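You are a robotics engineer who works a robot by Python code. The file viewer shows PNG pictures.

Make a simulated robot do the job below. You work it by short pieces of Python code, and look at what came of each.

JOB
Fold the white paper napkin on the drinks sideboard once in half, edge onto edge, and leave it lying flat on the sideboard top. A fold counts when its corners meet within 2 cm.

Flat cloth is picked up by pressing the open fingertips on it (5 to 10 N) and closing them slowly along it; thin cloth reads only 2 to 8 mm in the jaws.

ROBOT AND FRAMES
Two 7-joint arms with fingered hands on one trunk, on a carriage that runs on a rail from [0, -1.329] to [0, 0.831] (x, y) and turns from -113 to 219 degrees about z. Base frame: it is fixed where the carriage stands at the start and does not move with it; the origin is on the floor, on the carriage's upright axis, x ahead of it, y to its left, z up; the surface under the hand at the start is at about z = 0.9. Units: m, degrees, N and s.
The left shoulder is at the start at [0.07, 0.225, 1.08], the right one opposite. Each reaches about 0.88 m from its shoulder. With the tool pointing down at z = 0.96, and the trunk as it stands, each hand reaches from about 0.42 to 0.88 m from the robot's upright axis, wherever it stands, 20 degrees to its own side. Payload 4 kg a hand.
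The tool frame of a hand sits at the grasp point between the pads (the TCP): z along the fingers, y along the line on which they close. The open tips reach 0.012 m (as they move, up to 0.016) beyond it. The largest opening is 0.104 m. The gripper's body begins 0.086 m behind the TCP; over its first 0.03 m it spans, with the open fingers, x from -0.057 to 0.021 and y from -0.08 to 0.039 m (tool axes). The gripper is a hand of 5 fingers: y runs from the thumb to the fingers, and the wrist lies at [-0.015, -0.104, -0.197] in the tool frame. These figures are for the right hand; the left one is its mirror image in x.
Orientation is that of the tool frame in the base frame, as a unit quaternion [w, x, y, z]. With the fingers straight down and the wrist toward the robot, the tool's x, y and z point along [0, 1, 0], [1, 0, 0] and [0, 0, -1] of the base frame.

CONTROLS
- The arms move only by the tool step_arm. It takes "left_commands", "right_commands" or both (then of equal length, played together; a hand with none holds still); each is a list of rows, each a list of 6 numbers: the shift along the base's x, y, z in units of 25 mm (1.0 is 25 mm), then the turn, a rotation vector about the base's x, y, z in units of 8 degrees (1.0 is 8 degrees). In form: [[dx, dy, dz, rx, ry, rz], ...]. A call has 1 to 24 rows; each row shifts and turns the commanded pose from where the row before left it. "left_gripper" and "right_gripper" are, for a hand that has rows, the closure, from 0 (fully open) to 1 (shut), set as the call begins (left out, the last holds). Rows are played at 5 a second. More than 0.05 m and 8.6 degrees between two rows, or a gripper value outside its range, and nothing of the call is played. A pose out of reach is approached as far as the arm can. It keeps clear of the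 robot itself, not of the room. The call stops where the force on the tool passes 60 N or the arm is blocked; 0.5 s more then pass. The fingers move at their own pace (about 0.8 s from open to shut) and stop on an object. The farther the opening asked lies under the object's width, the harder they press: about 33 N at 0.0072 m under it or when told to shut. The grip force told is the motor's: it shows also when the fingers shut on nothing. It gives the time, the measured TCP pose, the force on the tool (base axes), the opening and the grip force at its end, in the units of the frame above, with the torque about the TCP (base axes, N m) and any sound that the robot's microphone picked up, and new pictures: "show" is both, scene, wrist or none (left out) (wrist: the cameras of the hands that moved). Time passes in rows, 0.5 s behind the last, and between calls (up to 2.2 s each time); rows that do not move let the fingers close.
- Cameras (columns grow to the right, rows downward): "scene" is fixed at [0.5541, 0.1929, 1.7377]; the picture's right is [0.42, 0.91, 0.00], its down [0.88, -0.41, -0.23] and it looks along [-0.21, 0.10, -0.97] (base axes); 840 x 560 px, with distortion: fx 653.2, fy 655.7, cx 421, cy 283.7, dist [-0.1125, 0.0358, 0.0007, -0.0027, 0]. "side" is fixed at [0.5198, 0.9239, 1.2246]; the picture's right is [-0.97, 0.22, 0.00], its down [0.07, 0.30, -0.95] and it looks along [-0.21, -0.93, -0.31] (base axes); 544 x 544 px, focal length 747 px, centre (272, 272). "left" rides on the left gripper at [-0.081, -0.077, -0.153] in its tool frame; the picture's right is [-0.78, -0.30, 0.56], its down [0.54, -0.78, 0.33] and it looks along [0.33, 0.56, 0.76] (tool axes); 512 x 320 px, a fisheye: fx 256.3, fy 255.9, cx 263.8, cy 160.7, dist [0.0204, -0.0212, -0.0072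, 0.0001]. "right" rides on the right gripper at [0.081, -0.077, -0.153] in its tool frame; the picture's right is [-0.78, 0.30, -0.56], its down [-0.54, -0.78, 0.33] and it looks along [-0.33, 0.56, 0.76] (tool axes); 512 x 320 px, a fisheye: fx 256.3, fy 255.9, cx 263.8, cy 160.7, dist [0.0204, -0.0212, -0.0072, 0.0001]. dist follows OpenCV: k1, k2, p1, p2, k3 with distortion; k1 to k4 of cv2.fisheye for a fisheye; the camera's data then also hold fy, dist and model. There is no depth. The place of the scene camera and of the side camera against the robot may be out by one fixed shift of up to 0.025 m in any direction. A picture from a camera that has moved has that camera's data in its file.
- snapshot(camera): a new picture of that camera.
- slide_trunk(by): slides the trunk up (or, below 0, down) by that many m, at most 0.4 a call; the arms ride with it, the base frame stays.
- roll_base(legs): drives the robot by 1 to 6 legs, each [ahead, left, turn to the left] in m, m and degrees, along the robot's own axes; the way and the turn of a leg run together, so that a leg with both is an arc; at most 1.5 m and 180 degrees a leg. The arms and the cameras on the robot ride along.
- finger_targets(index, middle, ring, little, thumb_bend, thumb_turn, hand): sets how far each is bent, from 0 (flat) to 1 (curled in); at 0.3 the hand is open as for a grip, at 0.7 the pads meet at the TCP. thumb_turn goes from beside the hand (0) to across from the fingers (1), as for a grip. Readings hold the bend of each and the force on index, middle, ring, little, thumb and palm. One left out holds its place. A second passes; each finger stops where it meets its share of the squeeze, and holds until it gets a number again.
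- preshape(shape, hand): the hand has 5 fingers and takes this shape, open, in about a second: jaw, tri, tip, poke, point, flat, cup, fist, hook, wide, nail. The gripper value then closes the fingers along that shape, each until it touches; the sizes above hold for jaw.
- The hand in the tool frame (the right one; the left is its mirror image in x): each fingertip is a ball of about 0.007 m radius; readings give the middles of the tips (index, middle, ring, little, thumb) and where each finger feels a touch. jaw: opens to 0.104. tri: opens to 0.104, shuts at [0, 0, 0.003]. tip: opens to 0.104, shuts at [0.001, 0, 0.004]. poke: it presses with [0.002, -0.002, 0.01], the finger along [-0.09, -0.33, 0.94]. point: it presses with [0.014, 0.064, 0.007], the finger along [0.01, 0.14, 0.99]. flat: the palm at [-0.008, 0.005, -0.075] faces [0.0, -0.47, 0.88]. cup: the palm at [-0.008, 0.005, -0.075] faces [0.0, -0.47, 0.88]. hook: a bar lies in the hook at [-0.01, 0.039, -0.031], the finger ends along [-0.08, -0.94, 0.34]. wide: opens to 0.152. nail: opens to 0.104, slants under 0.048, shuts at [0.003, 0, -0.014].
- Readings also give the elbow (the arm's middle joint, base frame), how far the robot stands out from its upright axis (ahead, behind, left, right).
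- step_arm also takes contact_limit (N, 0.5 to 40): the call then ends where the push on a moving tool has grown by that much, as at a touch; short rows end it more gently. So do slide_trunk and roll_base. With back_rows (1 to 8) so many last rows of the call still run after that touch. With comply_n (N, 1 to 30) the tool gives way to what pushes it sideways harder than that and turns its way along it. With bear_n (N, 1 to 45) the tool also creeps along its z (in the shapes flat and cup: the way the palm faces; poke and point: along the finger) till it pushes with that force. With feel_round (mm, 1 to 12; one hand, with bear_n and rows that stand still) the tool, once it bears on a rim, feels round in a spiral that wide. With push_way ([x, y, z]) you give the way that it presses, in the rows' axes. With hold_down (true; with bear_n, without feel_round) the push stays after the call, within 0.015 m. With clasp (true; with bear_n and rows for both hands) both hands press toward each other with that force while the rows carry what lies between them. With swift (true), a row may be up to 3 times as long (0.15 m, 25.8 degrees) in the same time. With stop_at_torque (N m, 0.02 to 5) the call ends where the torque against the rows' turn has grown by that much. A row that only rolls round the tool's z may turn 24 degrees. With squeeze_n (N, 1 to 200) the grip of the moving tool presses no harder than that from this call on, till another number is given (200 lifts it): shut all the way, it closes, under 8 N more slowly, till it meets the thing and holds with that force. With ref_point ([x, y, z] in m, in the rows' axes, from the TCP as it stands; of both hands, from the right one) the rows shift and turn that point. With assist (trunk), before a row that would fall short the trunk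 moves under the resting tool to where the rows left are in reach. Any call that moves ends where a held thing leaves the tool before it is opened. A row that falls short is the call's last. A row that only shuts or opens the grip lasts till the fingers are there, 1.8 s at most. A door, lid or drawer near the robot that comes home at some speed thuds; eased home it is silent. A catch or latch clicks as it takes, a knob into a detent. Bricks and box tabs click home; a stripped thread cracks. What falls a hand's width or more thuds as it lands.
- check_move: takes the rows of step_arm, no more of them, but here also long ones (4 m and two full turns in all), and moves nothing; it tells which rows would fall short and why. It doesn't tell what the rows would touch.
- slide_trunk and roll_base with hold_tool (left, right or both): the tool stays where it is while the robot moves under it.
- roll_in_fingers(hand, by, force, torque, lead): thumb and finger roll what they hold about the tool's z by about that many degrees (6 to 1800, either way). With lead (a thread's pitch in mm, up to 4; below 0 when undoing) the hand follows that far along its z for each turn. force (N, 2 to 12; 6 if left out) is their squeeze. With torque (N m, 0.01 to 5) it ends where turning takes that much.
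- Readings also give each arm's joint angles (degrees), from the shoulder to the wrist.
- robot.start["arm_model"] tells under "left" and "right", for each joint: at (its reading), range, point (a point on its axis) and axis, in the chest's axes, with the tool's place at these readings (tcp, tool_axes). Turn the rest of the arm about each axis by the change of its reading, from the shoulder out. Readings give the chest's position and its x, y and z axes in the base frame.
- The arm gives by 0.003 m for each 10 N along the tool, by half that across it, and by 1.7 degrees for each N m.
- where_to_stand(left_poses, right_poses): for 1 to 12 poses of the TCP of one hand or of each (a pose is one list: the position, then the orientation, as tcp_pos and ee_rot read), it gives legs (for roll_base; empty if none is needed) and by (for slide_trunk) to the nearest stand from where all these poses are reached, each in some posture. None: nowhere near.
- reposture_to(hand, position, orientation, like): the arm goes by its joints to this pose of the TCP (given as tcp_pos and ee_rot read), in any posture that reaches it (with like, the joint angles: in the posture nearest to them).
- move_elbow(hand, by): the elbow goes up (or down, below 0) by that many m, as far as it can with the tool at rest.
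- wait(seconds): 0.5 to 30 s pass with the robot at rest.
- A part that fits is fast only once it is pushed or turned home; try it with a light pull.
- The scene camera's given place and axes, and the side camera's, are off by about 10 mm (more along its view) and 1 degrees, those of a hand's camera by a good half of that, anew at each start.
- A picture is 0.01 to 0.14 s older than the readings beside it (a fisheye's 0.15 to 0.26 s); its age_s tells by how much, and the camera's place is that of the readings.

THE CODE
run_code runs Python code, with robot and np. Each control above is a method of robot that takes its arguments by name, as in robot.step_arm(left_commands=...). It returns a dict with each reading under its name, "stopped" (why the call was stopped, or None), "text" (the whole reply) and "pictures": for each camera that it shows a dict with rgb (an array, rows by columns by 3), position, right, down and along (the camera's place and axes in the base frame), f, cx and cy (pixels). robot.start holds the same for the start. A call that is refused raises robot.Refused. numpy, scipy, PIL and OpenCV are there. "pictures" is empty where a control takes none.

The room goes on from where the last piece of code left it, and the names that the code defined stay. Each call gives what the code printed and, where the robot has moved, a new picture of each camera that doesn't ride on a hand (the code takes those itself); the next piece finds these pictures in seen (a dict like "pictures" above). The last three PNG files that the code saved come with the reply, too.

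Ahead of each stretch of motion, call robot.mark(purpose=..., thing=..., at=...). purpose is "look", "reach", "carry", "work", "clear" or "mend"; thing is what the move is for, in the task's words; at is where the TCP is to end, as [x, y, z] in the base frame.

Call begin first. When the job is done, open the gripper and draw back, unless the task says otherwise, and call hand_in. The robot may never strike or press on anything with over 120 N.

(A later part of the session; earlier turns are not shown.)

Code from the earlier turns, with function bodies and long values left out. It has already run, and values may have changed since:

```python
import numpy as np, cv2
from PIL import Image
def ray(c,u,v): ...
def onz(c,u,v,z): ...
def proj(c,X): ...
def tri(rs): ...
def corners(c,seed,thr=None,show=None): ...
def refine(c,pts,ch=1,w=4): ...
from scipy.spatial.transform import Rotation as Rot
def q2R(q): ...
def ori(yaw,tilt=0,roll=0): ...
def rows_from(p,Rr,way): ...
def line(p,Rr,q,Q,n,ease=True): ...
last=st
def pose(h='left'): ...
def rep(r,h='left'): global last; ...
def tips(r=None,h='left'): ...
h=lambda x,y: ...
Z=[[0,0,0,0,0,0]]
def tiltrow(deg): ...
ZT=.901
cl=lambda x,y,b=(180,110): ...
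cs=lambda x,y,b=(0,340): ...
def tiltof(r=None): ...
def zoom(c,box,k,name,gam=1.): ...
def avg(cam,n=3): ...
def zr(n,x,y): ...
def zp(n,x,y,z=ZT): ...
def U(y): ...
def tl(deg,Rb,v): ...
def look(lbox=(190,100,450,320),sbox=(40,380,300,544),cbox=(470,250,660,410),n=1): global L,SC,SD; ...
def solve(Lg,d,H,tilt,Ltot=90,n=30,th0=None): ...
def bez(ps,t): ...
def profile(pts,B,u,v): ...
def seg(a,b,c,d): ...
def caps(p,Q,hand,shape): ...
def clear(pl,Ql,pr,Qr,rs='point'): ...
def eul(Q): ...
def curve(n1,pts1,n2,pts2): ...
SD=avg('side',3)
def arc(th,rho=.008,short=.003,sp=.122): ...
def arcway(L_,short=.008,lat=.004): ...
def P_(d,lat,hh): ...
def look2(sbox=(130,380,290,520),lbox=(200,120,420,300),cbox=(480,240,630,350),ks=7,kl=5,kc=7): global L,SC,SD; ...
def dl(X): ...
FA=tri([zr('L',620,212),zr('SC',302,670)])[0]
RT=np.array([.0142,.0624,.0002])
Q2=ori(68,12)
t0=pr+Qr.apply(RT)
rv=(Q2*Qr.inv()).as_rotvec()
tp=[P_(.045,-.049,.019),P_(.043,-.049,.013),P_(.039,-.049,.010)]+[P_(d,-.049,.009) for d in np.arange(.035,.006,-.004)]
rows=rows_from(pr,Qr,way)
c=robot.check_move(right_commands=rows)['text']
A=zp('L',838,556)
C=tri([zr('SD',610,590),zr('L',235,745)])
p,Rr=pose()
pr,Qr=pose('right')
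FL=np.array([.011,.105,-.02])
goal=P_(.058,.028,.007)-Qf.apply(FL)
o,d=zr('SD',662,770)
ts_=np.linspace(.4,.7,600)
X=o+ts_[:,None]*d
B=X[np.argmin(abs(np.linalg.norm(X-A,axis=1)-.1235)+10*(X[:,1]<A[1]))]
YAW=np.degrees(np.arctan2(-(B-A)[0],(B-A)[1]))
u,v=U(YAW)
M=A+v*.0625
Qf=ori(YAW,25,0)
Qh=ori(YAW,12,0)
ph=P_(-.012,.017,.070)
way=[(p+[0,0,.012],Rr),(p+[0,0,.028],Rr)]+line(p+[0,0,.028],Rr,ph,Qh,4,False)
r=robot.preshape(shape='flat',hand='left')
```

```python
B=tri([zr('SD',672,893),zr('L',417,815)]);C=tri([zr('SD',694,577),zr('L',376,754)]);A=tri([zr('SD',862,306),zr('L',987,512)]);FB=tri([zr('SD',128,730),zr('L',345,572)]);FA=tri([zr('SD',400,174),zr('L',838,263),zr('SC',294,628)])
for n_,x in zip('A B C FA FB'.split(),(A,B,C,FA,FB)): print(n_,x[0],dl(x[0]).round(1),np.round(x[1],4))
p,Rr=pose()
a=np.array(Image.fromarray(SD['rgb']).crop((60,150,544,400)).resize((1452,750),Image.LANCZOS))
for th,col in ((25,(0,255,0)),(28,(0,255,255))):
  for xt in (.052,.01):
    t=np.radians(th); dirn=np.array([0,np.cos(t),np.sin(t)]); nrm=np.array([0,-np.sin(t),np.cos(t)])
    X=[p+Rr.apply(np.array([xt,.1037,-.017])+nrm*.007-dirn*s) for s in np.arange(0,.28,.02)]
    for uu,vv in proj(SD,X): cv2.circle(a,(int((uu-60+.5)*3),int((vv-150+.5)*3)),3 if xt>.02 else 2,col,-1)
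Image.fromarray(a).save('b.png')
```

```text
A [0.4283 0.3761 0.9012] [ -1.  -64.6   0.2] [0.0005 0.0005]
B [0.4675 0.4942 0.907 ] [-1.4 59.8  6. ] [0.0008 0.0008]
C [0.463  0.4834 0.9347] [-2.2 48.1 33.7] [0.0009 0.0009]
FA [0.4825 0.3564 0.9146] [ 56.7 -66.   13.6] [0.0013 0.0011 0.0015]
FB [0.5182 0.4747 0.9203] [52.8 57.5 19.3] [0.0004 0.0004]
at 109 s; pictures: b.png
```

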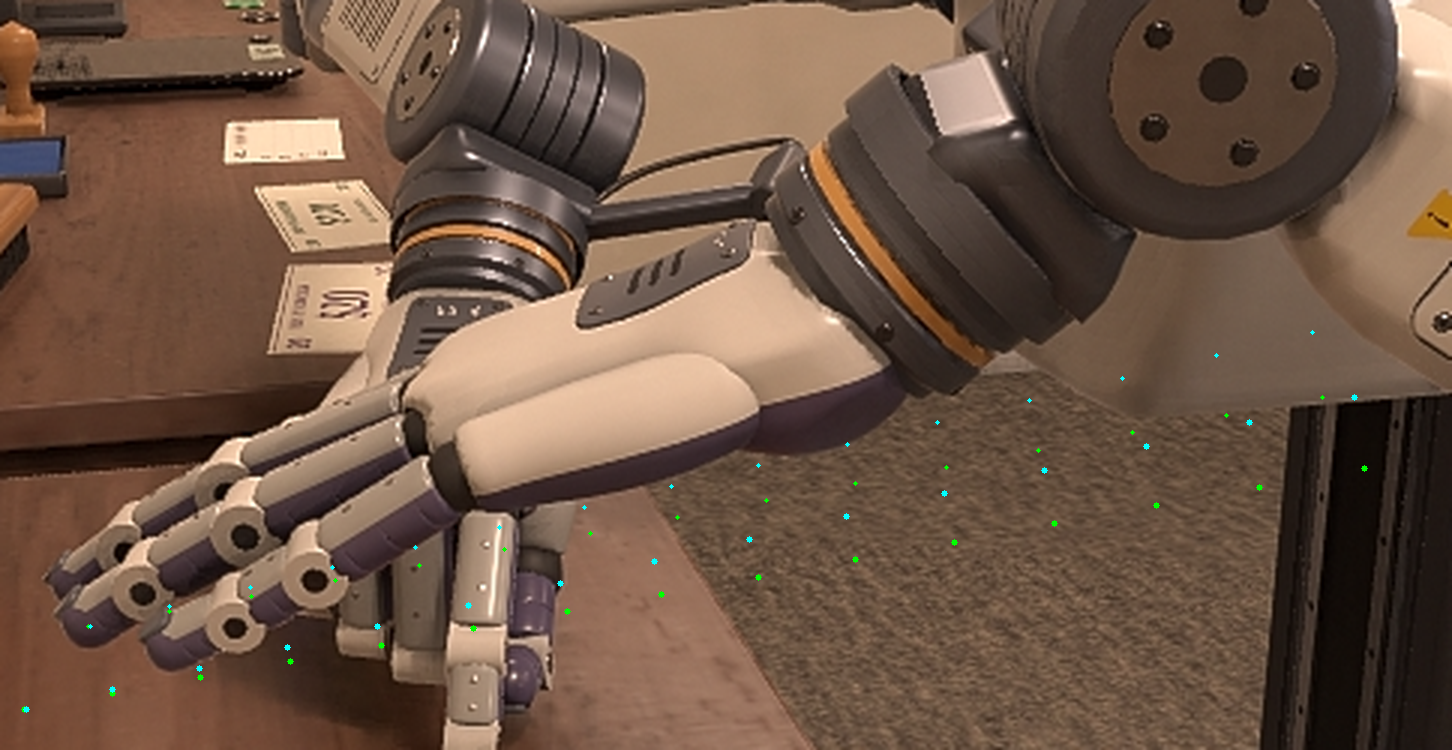

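```python
print(YAW, M, u, v)
look2()
```

```text
-18.58086011353228 [0.4498 0.4371 0.901 ] [ 0.9479 -0.3186  0.    ] [0.3186 0.9479 0.    ]
at 109 s; pictures: a.png, b.png, c.png
```

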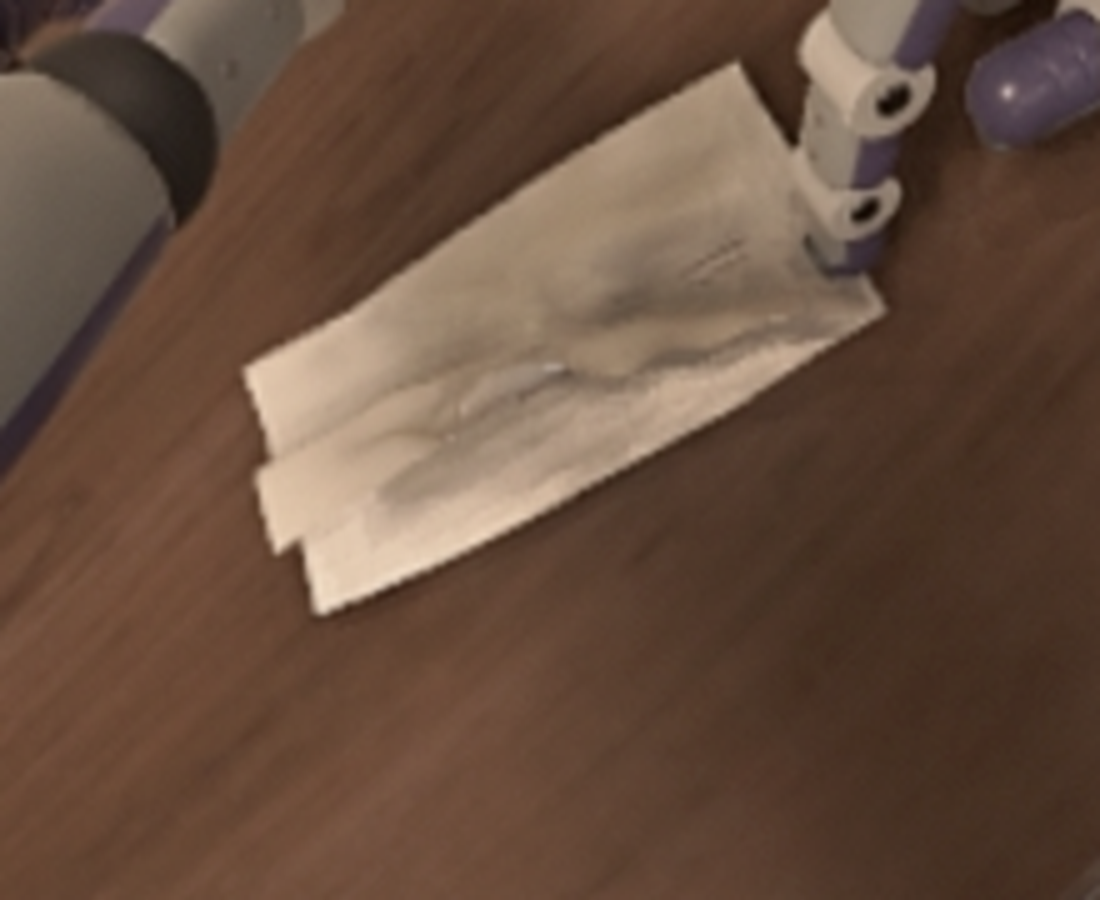

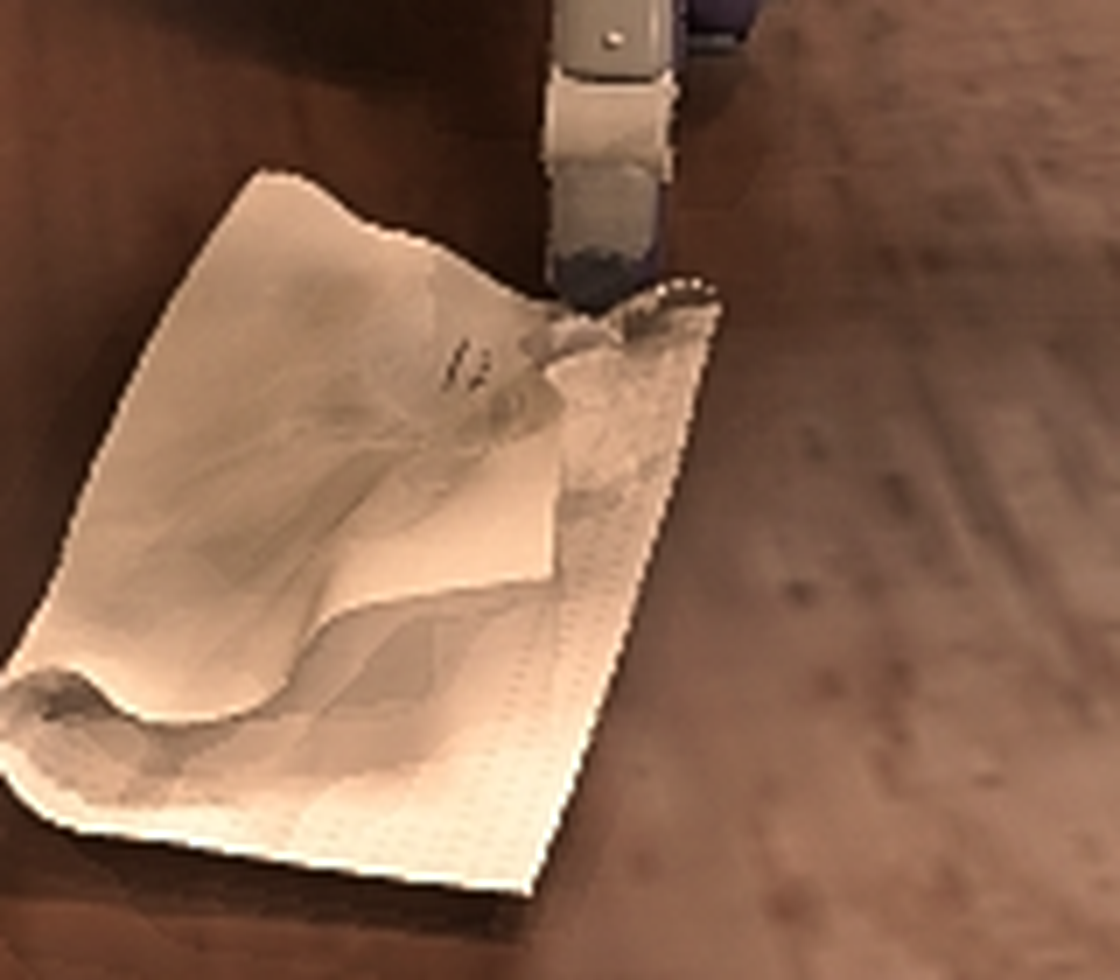

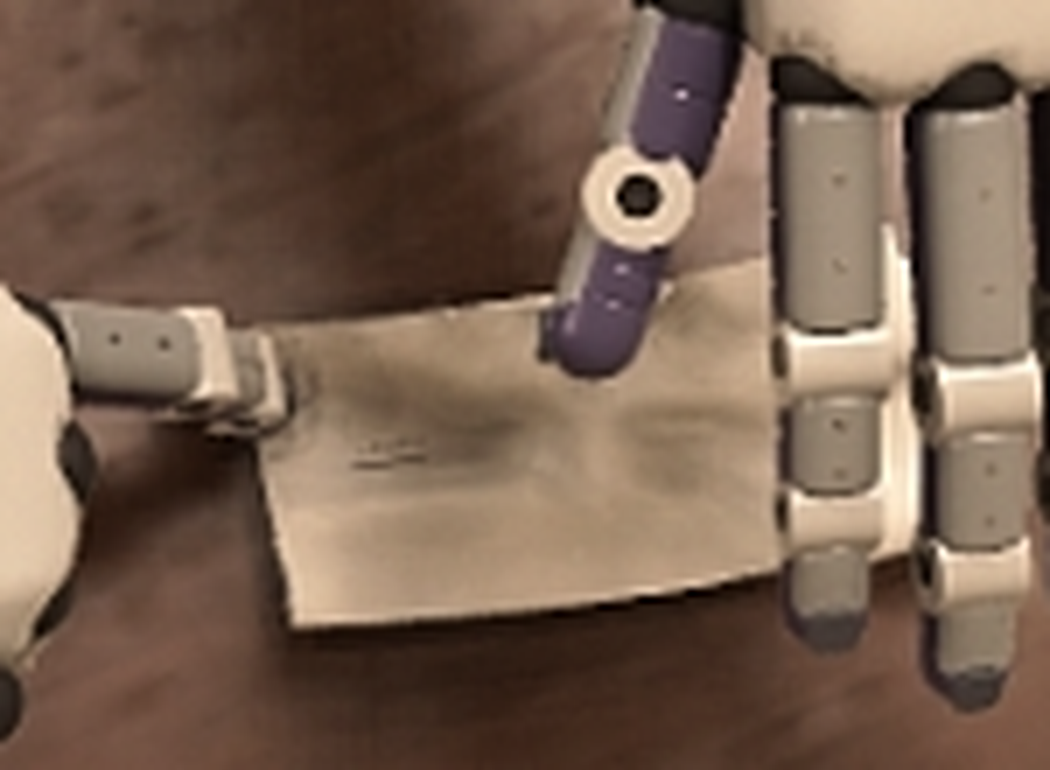

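```python
MT=np.array([.0099,.1037,-.017])
Qf=ori(YAW,26.5,0)
goal=P_(.067,.034,.007)-Qf.apply(MT)
pre=goal+u*.005+[0,0,.042]
p,R=pose('left')
print(goal,pre,p)
for nm,t in zip('imrlt',last['left_fingertips']): print(nm,dl(goal+Qf.apply(t)).round(1))
print('right tip',dl(tips(h='right')[0]).round(1))
way=line(p,R,pre,Qf,7)
rows=rows_from(p,R,way)
print(robot.check_move(left_commands=rows+rows_from(pre,Qf,line(pre,Qf,goal,Qf,4)))['text'])
robot.mark(purpose='work',thing='press the folded napkin flat',at=[float(x) for x in goal])
r=robot.step_arm(left_commands=rows); rep(r)
print(r['right_contact_force'])
look2(sbox=(100,360,300,520),ks=6)
```

```text
[0.4402 0.4657 0.8465] [0.4449 0.4641 0.8885] [0.4437 0.4562 0.9681]
i [55.8 12.7  6.8]
m [67. 34.  7.]
r [57.7 55.7  7.5]
l [31.4 76.7  4.9]
t [  9.7 -21.8  11.5]
right tip [ 13.6 -62.4   7.3]
every row is in reach
left fingertips at the last pose, as now bent (base frame): [[0.506, 0.43, 0.913], [0.524, 0.448, 0.913], [0.522, 0.472, 0.911], [0.504, 0.5, 0.909], [0.452, 0.415, 0.914]]
t 111.0 stopped None
  tcp_pos [0.4442, 0.4632, 0.8904]
  ee_rot [0.187, 0.792, 0.566, 0.133]
  contact_force [0.4, -0.3, 0.5]
  torque [-0.02, 0.02, 0.01]
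  gripper_width 0.0
  finger_force 0.1
  bend [0.01, 0.0, 0.01, 0.03, 0.32, 0.0]
  finger forces [0.0, 0.1, 0.1, 0.0, 0.0, 0.1]
  fingertips [[-0.0117, 0.0942, -0.0203], [0.0108, 0.1059, -0.0197], [0.0331, 0.0973, -0.0239], [0.0547, 0.0732, -0.0341], [-0.0411, 0.0569, -0.0464]]
  joint angles [-22.1, 47.1, 46.9, 116.9, 85.1, -61.7, -25.9]
[0.2, -0.5, 6.2]
at 111 s; pictures: scene, side, a.png, b.png, c.png
```

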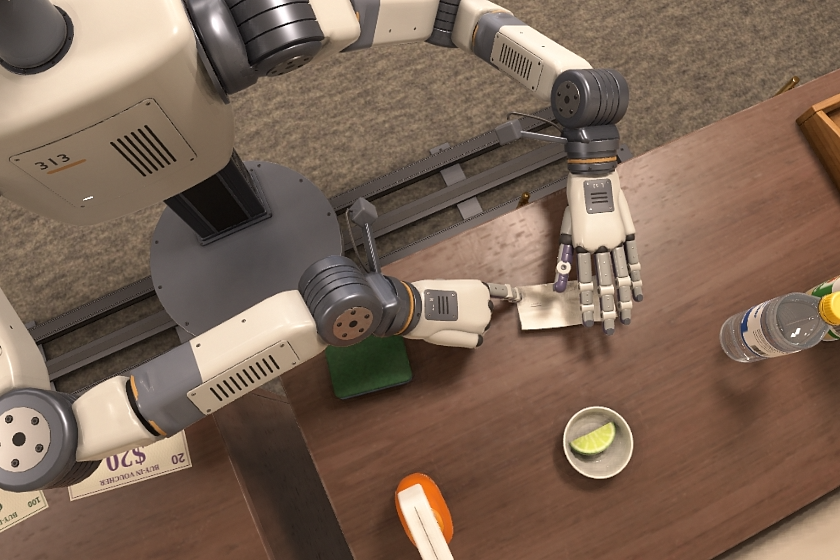

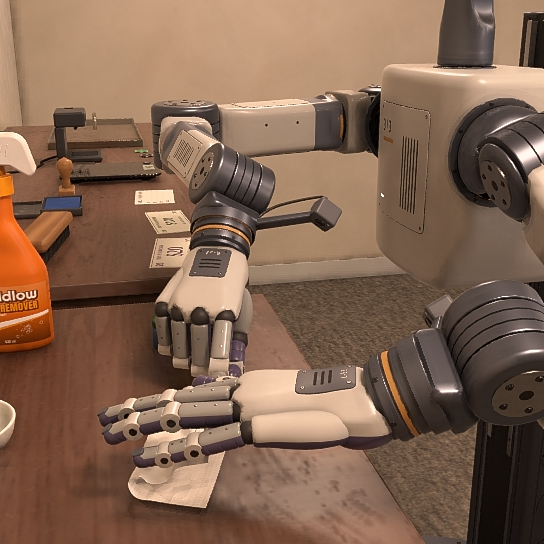

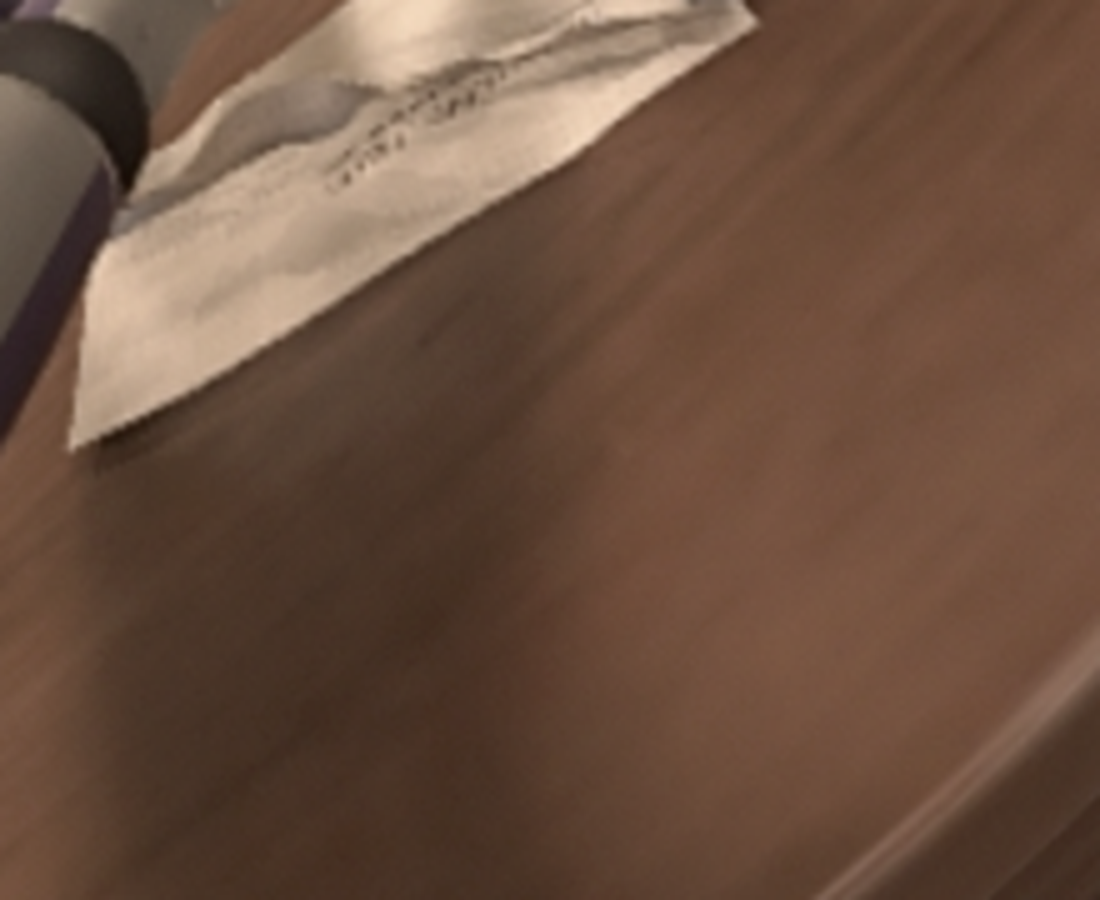

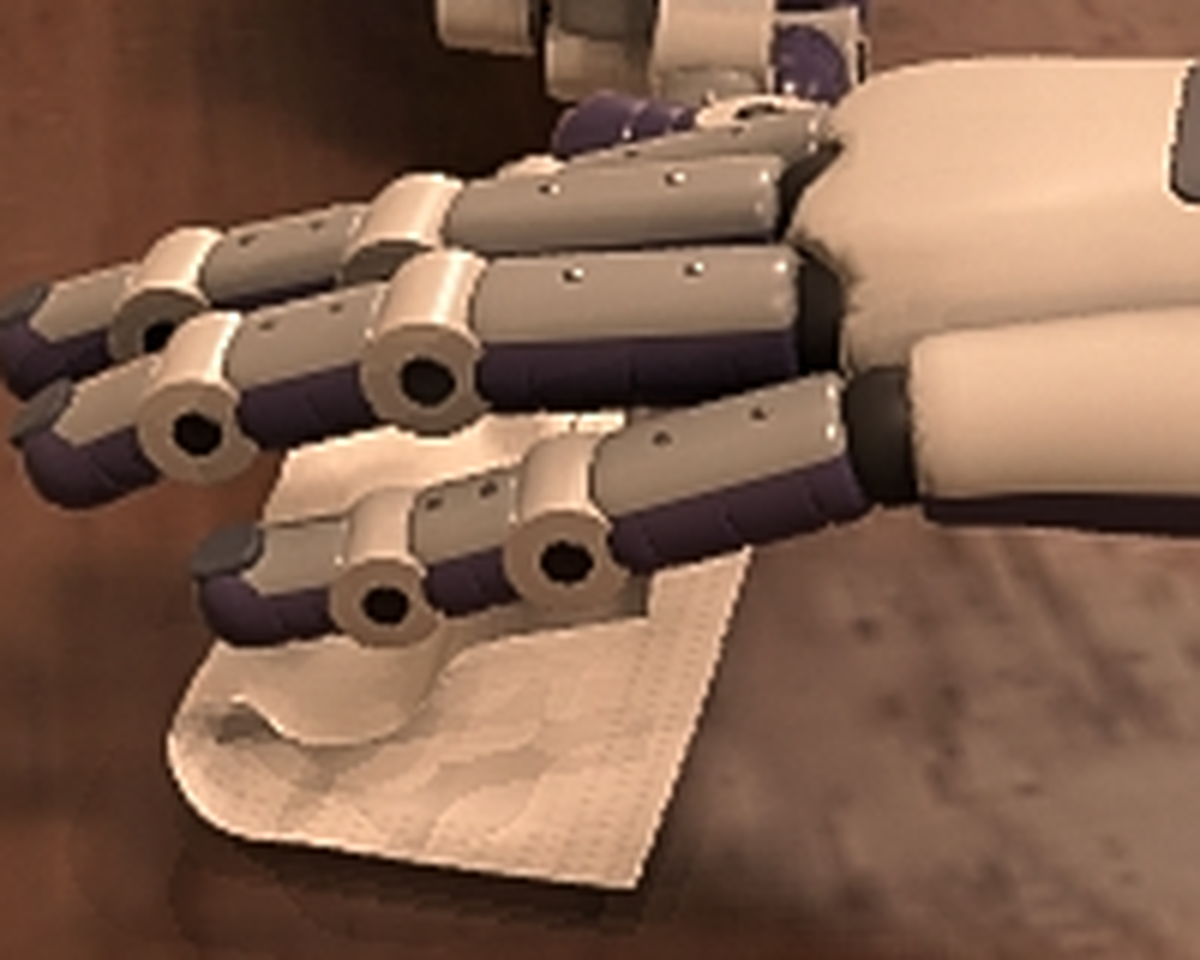

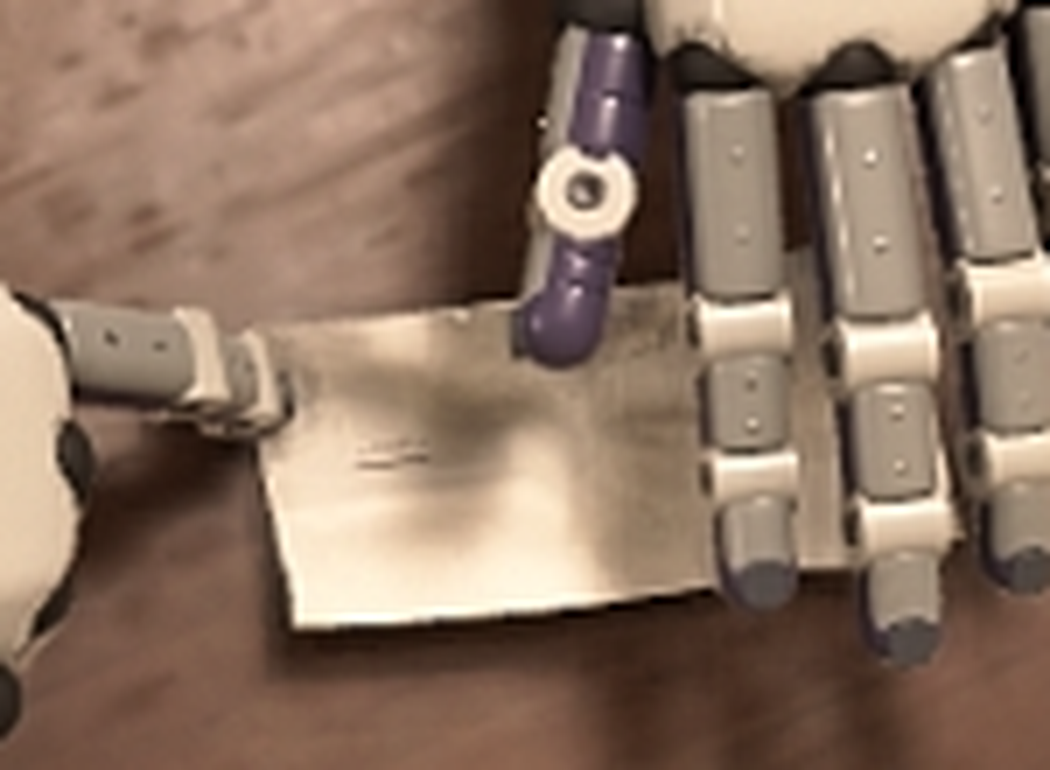

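```python
p,R=pose('left')
T=np.array(last['left_fingertips'])
for rl in (-2.5,0,2.5):
    Q=ori(YAW,26.5,rl); g=P_(.067,.034,.007)-Q.apply(T[1]); print(rl,[dl(g+Q.apply(t)).round(1).tolist() for t in T])
```

```text
-2.5 [[55.8, 11.5, 3.2], [67.0, 34.0, 7.0], [57.9, 56.5, 6.0], [32.2, 78.5, 3.6], [10.2, -16.7, 11.0]]
0 [[56.3, 11.5, 2.3], [67.0, 34.0, 7.0], [57.4, 56.3, 6.9], [31.3, 77.9, 5.3], [11.2, -17.9, 9.0]]
2.5 [[56.7, 11.5, 1.4], [67.0, 34.0, 7.0], [57.0, 56.1, 7.8], [30.5, 77.2, 7.0], [12.3, -19.0, 7.0]]
at 111 s; pictures: none, as the robot has not moved
```

```python
Qf=ori(YAW,26.5,-2.5)
goal=P_(.066,.033,.006)-Qf.apply(T[1])
rows=rows_from(p,R,line(p,R,goal,Qf,9,ease=False))
r=robot.step_arm(left_commands=rows,contact_limit=6); rep(r)
print([dl(t).round(1).tolist() for t in tips()], r['right_contact_force'])
look2(sbox=(100,380,300,540),ks=6,lbox=(180,20,420,220))
```

```text
t 113.4 stopped None
  tcp_pos [0.4379, 0.4665, 0.8445]
  ee_rot [0.197, 0.792, 0.565, 0.123]
  contact_force [0.4, -0.5, 3.0]
  torque [0.04, -0.2, -0.06]
  gripper_width 0.0
  finger_force 0.1
  bend [0.0, 0.0, 0.0, 0.02, 0.7, 0.0]
  finger forces [0.0, 0.1, 0.0, 1.1, 0.1, 0.1]
  fingertips [[-0.0112, 0.096, -0.023], [0.0108, 0.1059, -0.0197], [0.033, 0.0991, -0.0264], [0.0541, 0.0745, -0.033], [-0.0411, 0.0569, -0.0464]]
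  joint angles [-23.4, 42.1, 44.6, 114.1, 86.5, -59.9, -33.1]
[[54.5, 13.7, 7.6], [65.2, 35.5, 8.5], [56.4, 57.9, 10.8], [31.7, 79.2, 5.0], [8.7, -15.5, 11.7]] [0.5, -0.2, 5.3]
at 114 s; pictures: scene, side, a.png, b.png, c.png
```

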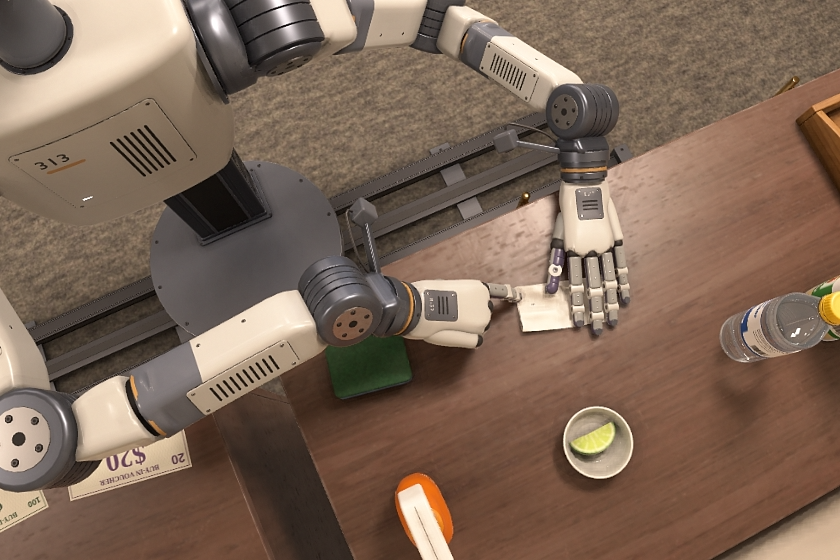

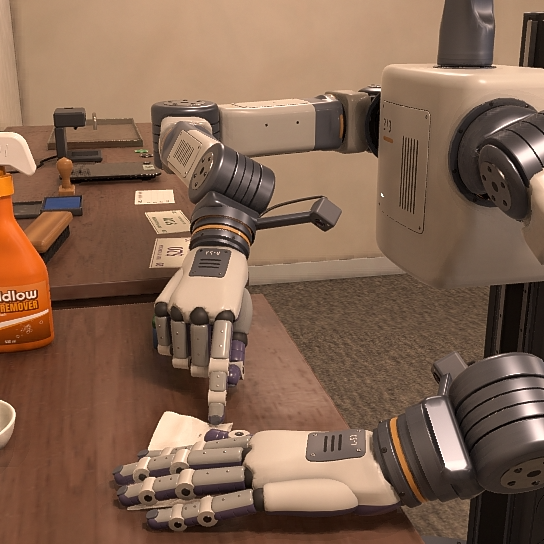

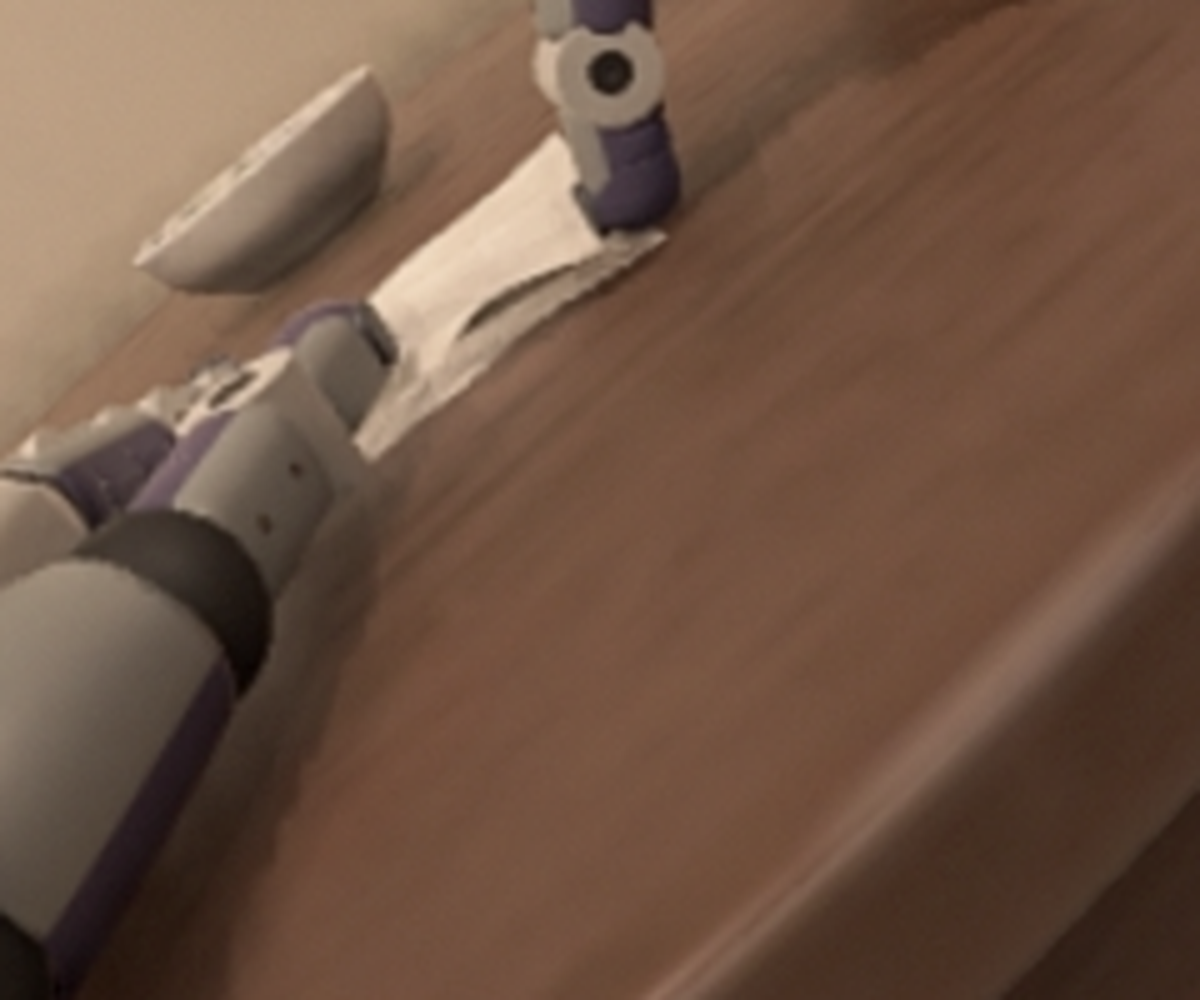

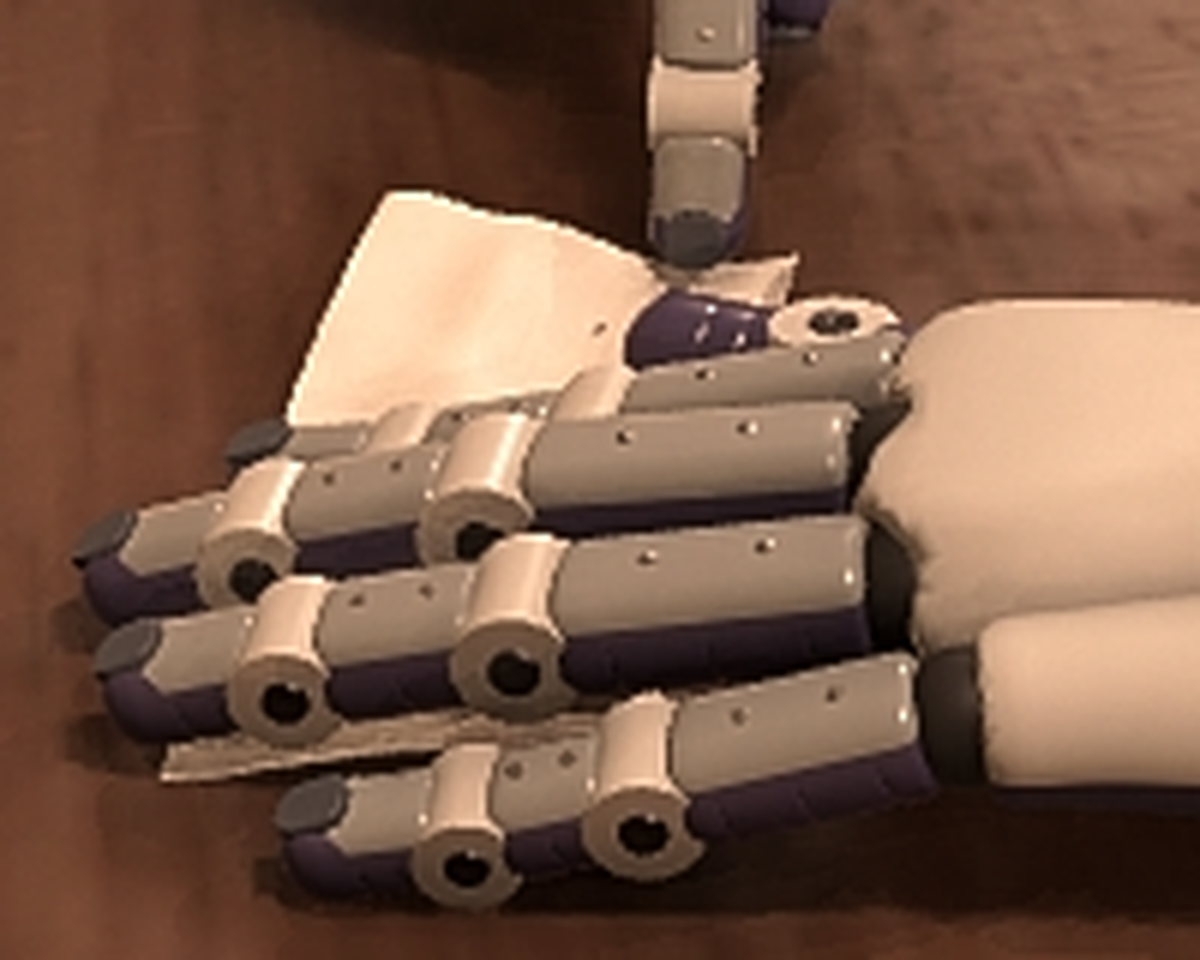

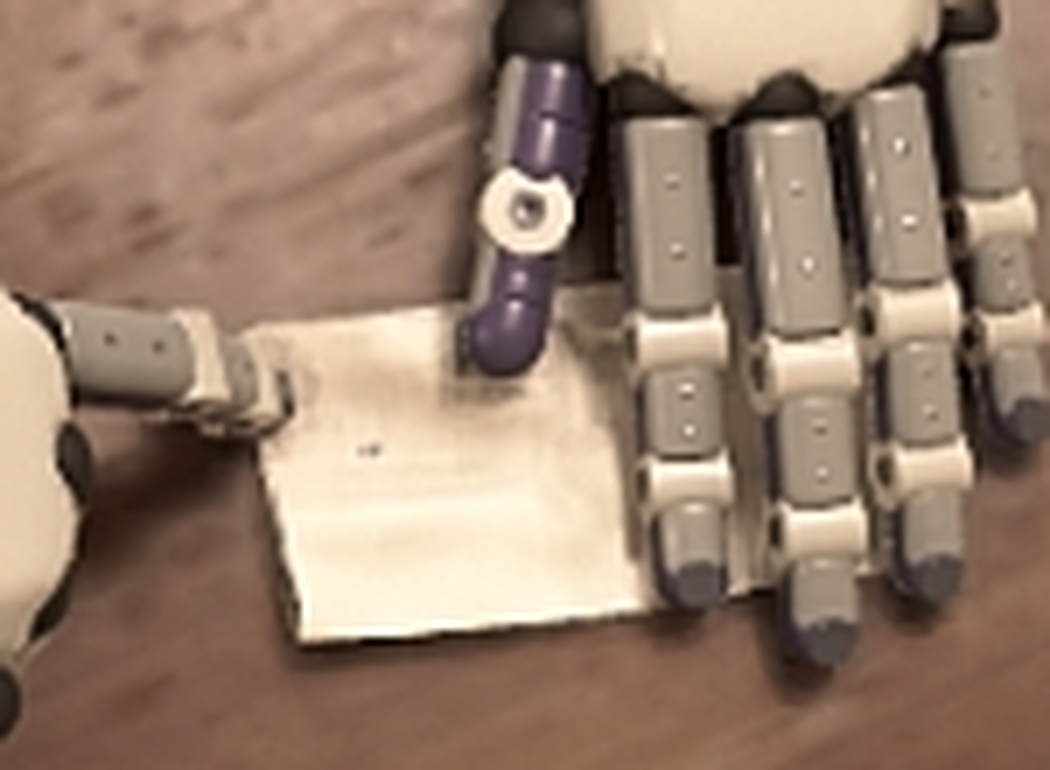

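```python
r=robot.step_arm(left_commands=Z*5,bear_n=12,push_way=[0,0,-1]); rep(r)
print([dl(t).round(1).tolist() for t in tips()], r['right_contact_force'])
print(r['text'])
look2(sbox=(100,380,300,540),ks=6,lbox=(180,20,420,220))
```

```text
t 115.2 stopped None
  tcp_pos [0.4369, 0.4656, 0.8403]
  ee_rot [0.203, 0.791, 0.564, 0.125]
  contact_force [2.4, 0.2, 11.3]
  torque [-0.16, -0.41, -0.06]
  gripper_width 0.0
  finger_force 0.1
  bend [0.0, 0.0, 0.0, 0.0, 0.7, 0.0]
  finger forces [0.1, 1.4, 0.5, 0.2, 3.0, 0.1]
  fingertips [[-0.0124, 0.0971, -0.0252], [0.0108, 0.1059, -0.0197], [0.0333, 0.0975, -0.0247], [0.054, 0.076, -0.0378], [-0.0415, 0.0559, -0.0475]]
  joint angles [-23.3, 41.3, 44.1, 113.6, 86.8, -59.2, -34.4]
[[53.0, 11.5, 6.9], [63.7, 34.5, 5.3], [54.3, 57.2, 5.2], [29.5, 78.3, 6.2], [5.7, -16.8, 8.5]] [-0.3, 0.8, 5.2]
time: 115.2
left_tcp_pos: [0.4369, 0.4656, 0.8403]
left_ee_rot: [0.203, 0.791, 0.564, 0.125]
left_contact_force: [2.4, 0.2, 11.3]
left_mean force: [0.63, 0.09, 7.27]
left_torque: [-0.16, -0.41, -0.06]
left_gripper_width: 0.0
left_finger_force: 0.1
left_shape: flat
left_bend: [0.0, 0.0, 0.0, 0.0, 0.7, 0.0]
left_finger forces: [0.1, 1.4, 0.5, 0.2, 3.0, 0.1]
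left_fingertips: [[-0.0124, 0.0971, -0.0252], [0.0108, 0.1059, -0.0197], [0.0333, 0.0975, -0.0247], [0.054, 0.076, -0.0378], [-0.0415, 0.0559, -0.0475]]
left_touch: [-, [0.0105, 0.1037, -0.0146], [0.0337, 0.0947, -0.0204], -, [-0.0245, 0.0044, -0.0659]]
left_joint angles: [-23.3, 41.3, 44.1, 113.6, 86.8, -59.2, -34.4]
left_elbow: [-0.0142, 0.46, 0.8479]
right_tcp_pos: [0.4318, 0.31, 0.8911]
right_ee_rot: [0.02, 0.193, 0.975, 0.108]
right_contact_force: [-0.3, 0.8, 5.2]
right_mean force: [0.32, 0.11, 5.65]
right_torque: [0.28, -0.05, 0.01]
right_gripper_width: 0.0001
right_finger_force: 0.0
right_shape: point
right_bend: [0.29, 1.0, 1.0, 1.0, 0.98, 0.87]
right_finger forces: [1.1, 0.0, 0.0, 0.0, 0.1, 0.0]
right_fingertips: [[0.0142, 0.0617, 0.0008], [-0.0099, -0.0069, -0.0583], [-0.0249, -0.0097, -0.0631], [-0.037, -0.01, -0.0684], [0.0182, 0.0312, -0.0261]]
right_touch: [[0.0129, 0.0608, 0.0061], -, -, -, -]
right_joint angles: [89.1, -9.7, -92.1, 85.6, -120.1, 45.8, -139.6]
right_elbow: [0.4024, -0.15, 1.0733]
left joints allow a turn about the tool's z of: [170.0, -110.0]
trunk travel left (down, up): [-0.575, 0.365]
robot x, y, heading: [-0.0001, 0.0, 0.3]
stands out: [0.533, 0.228, 1.051, 1.55]
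chest position: [-0.0011, -0.0014, 1.0786]
chest axes: [[1.0, 0.0, 0.0012], [0.0, 1.0, 0.0012], [-0.0012, -0.0012, 1.0]]
at 115 s; pictures: scene, side, a.png, b.png, c.png
```

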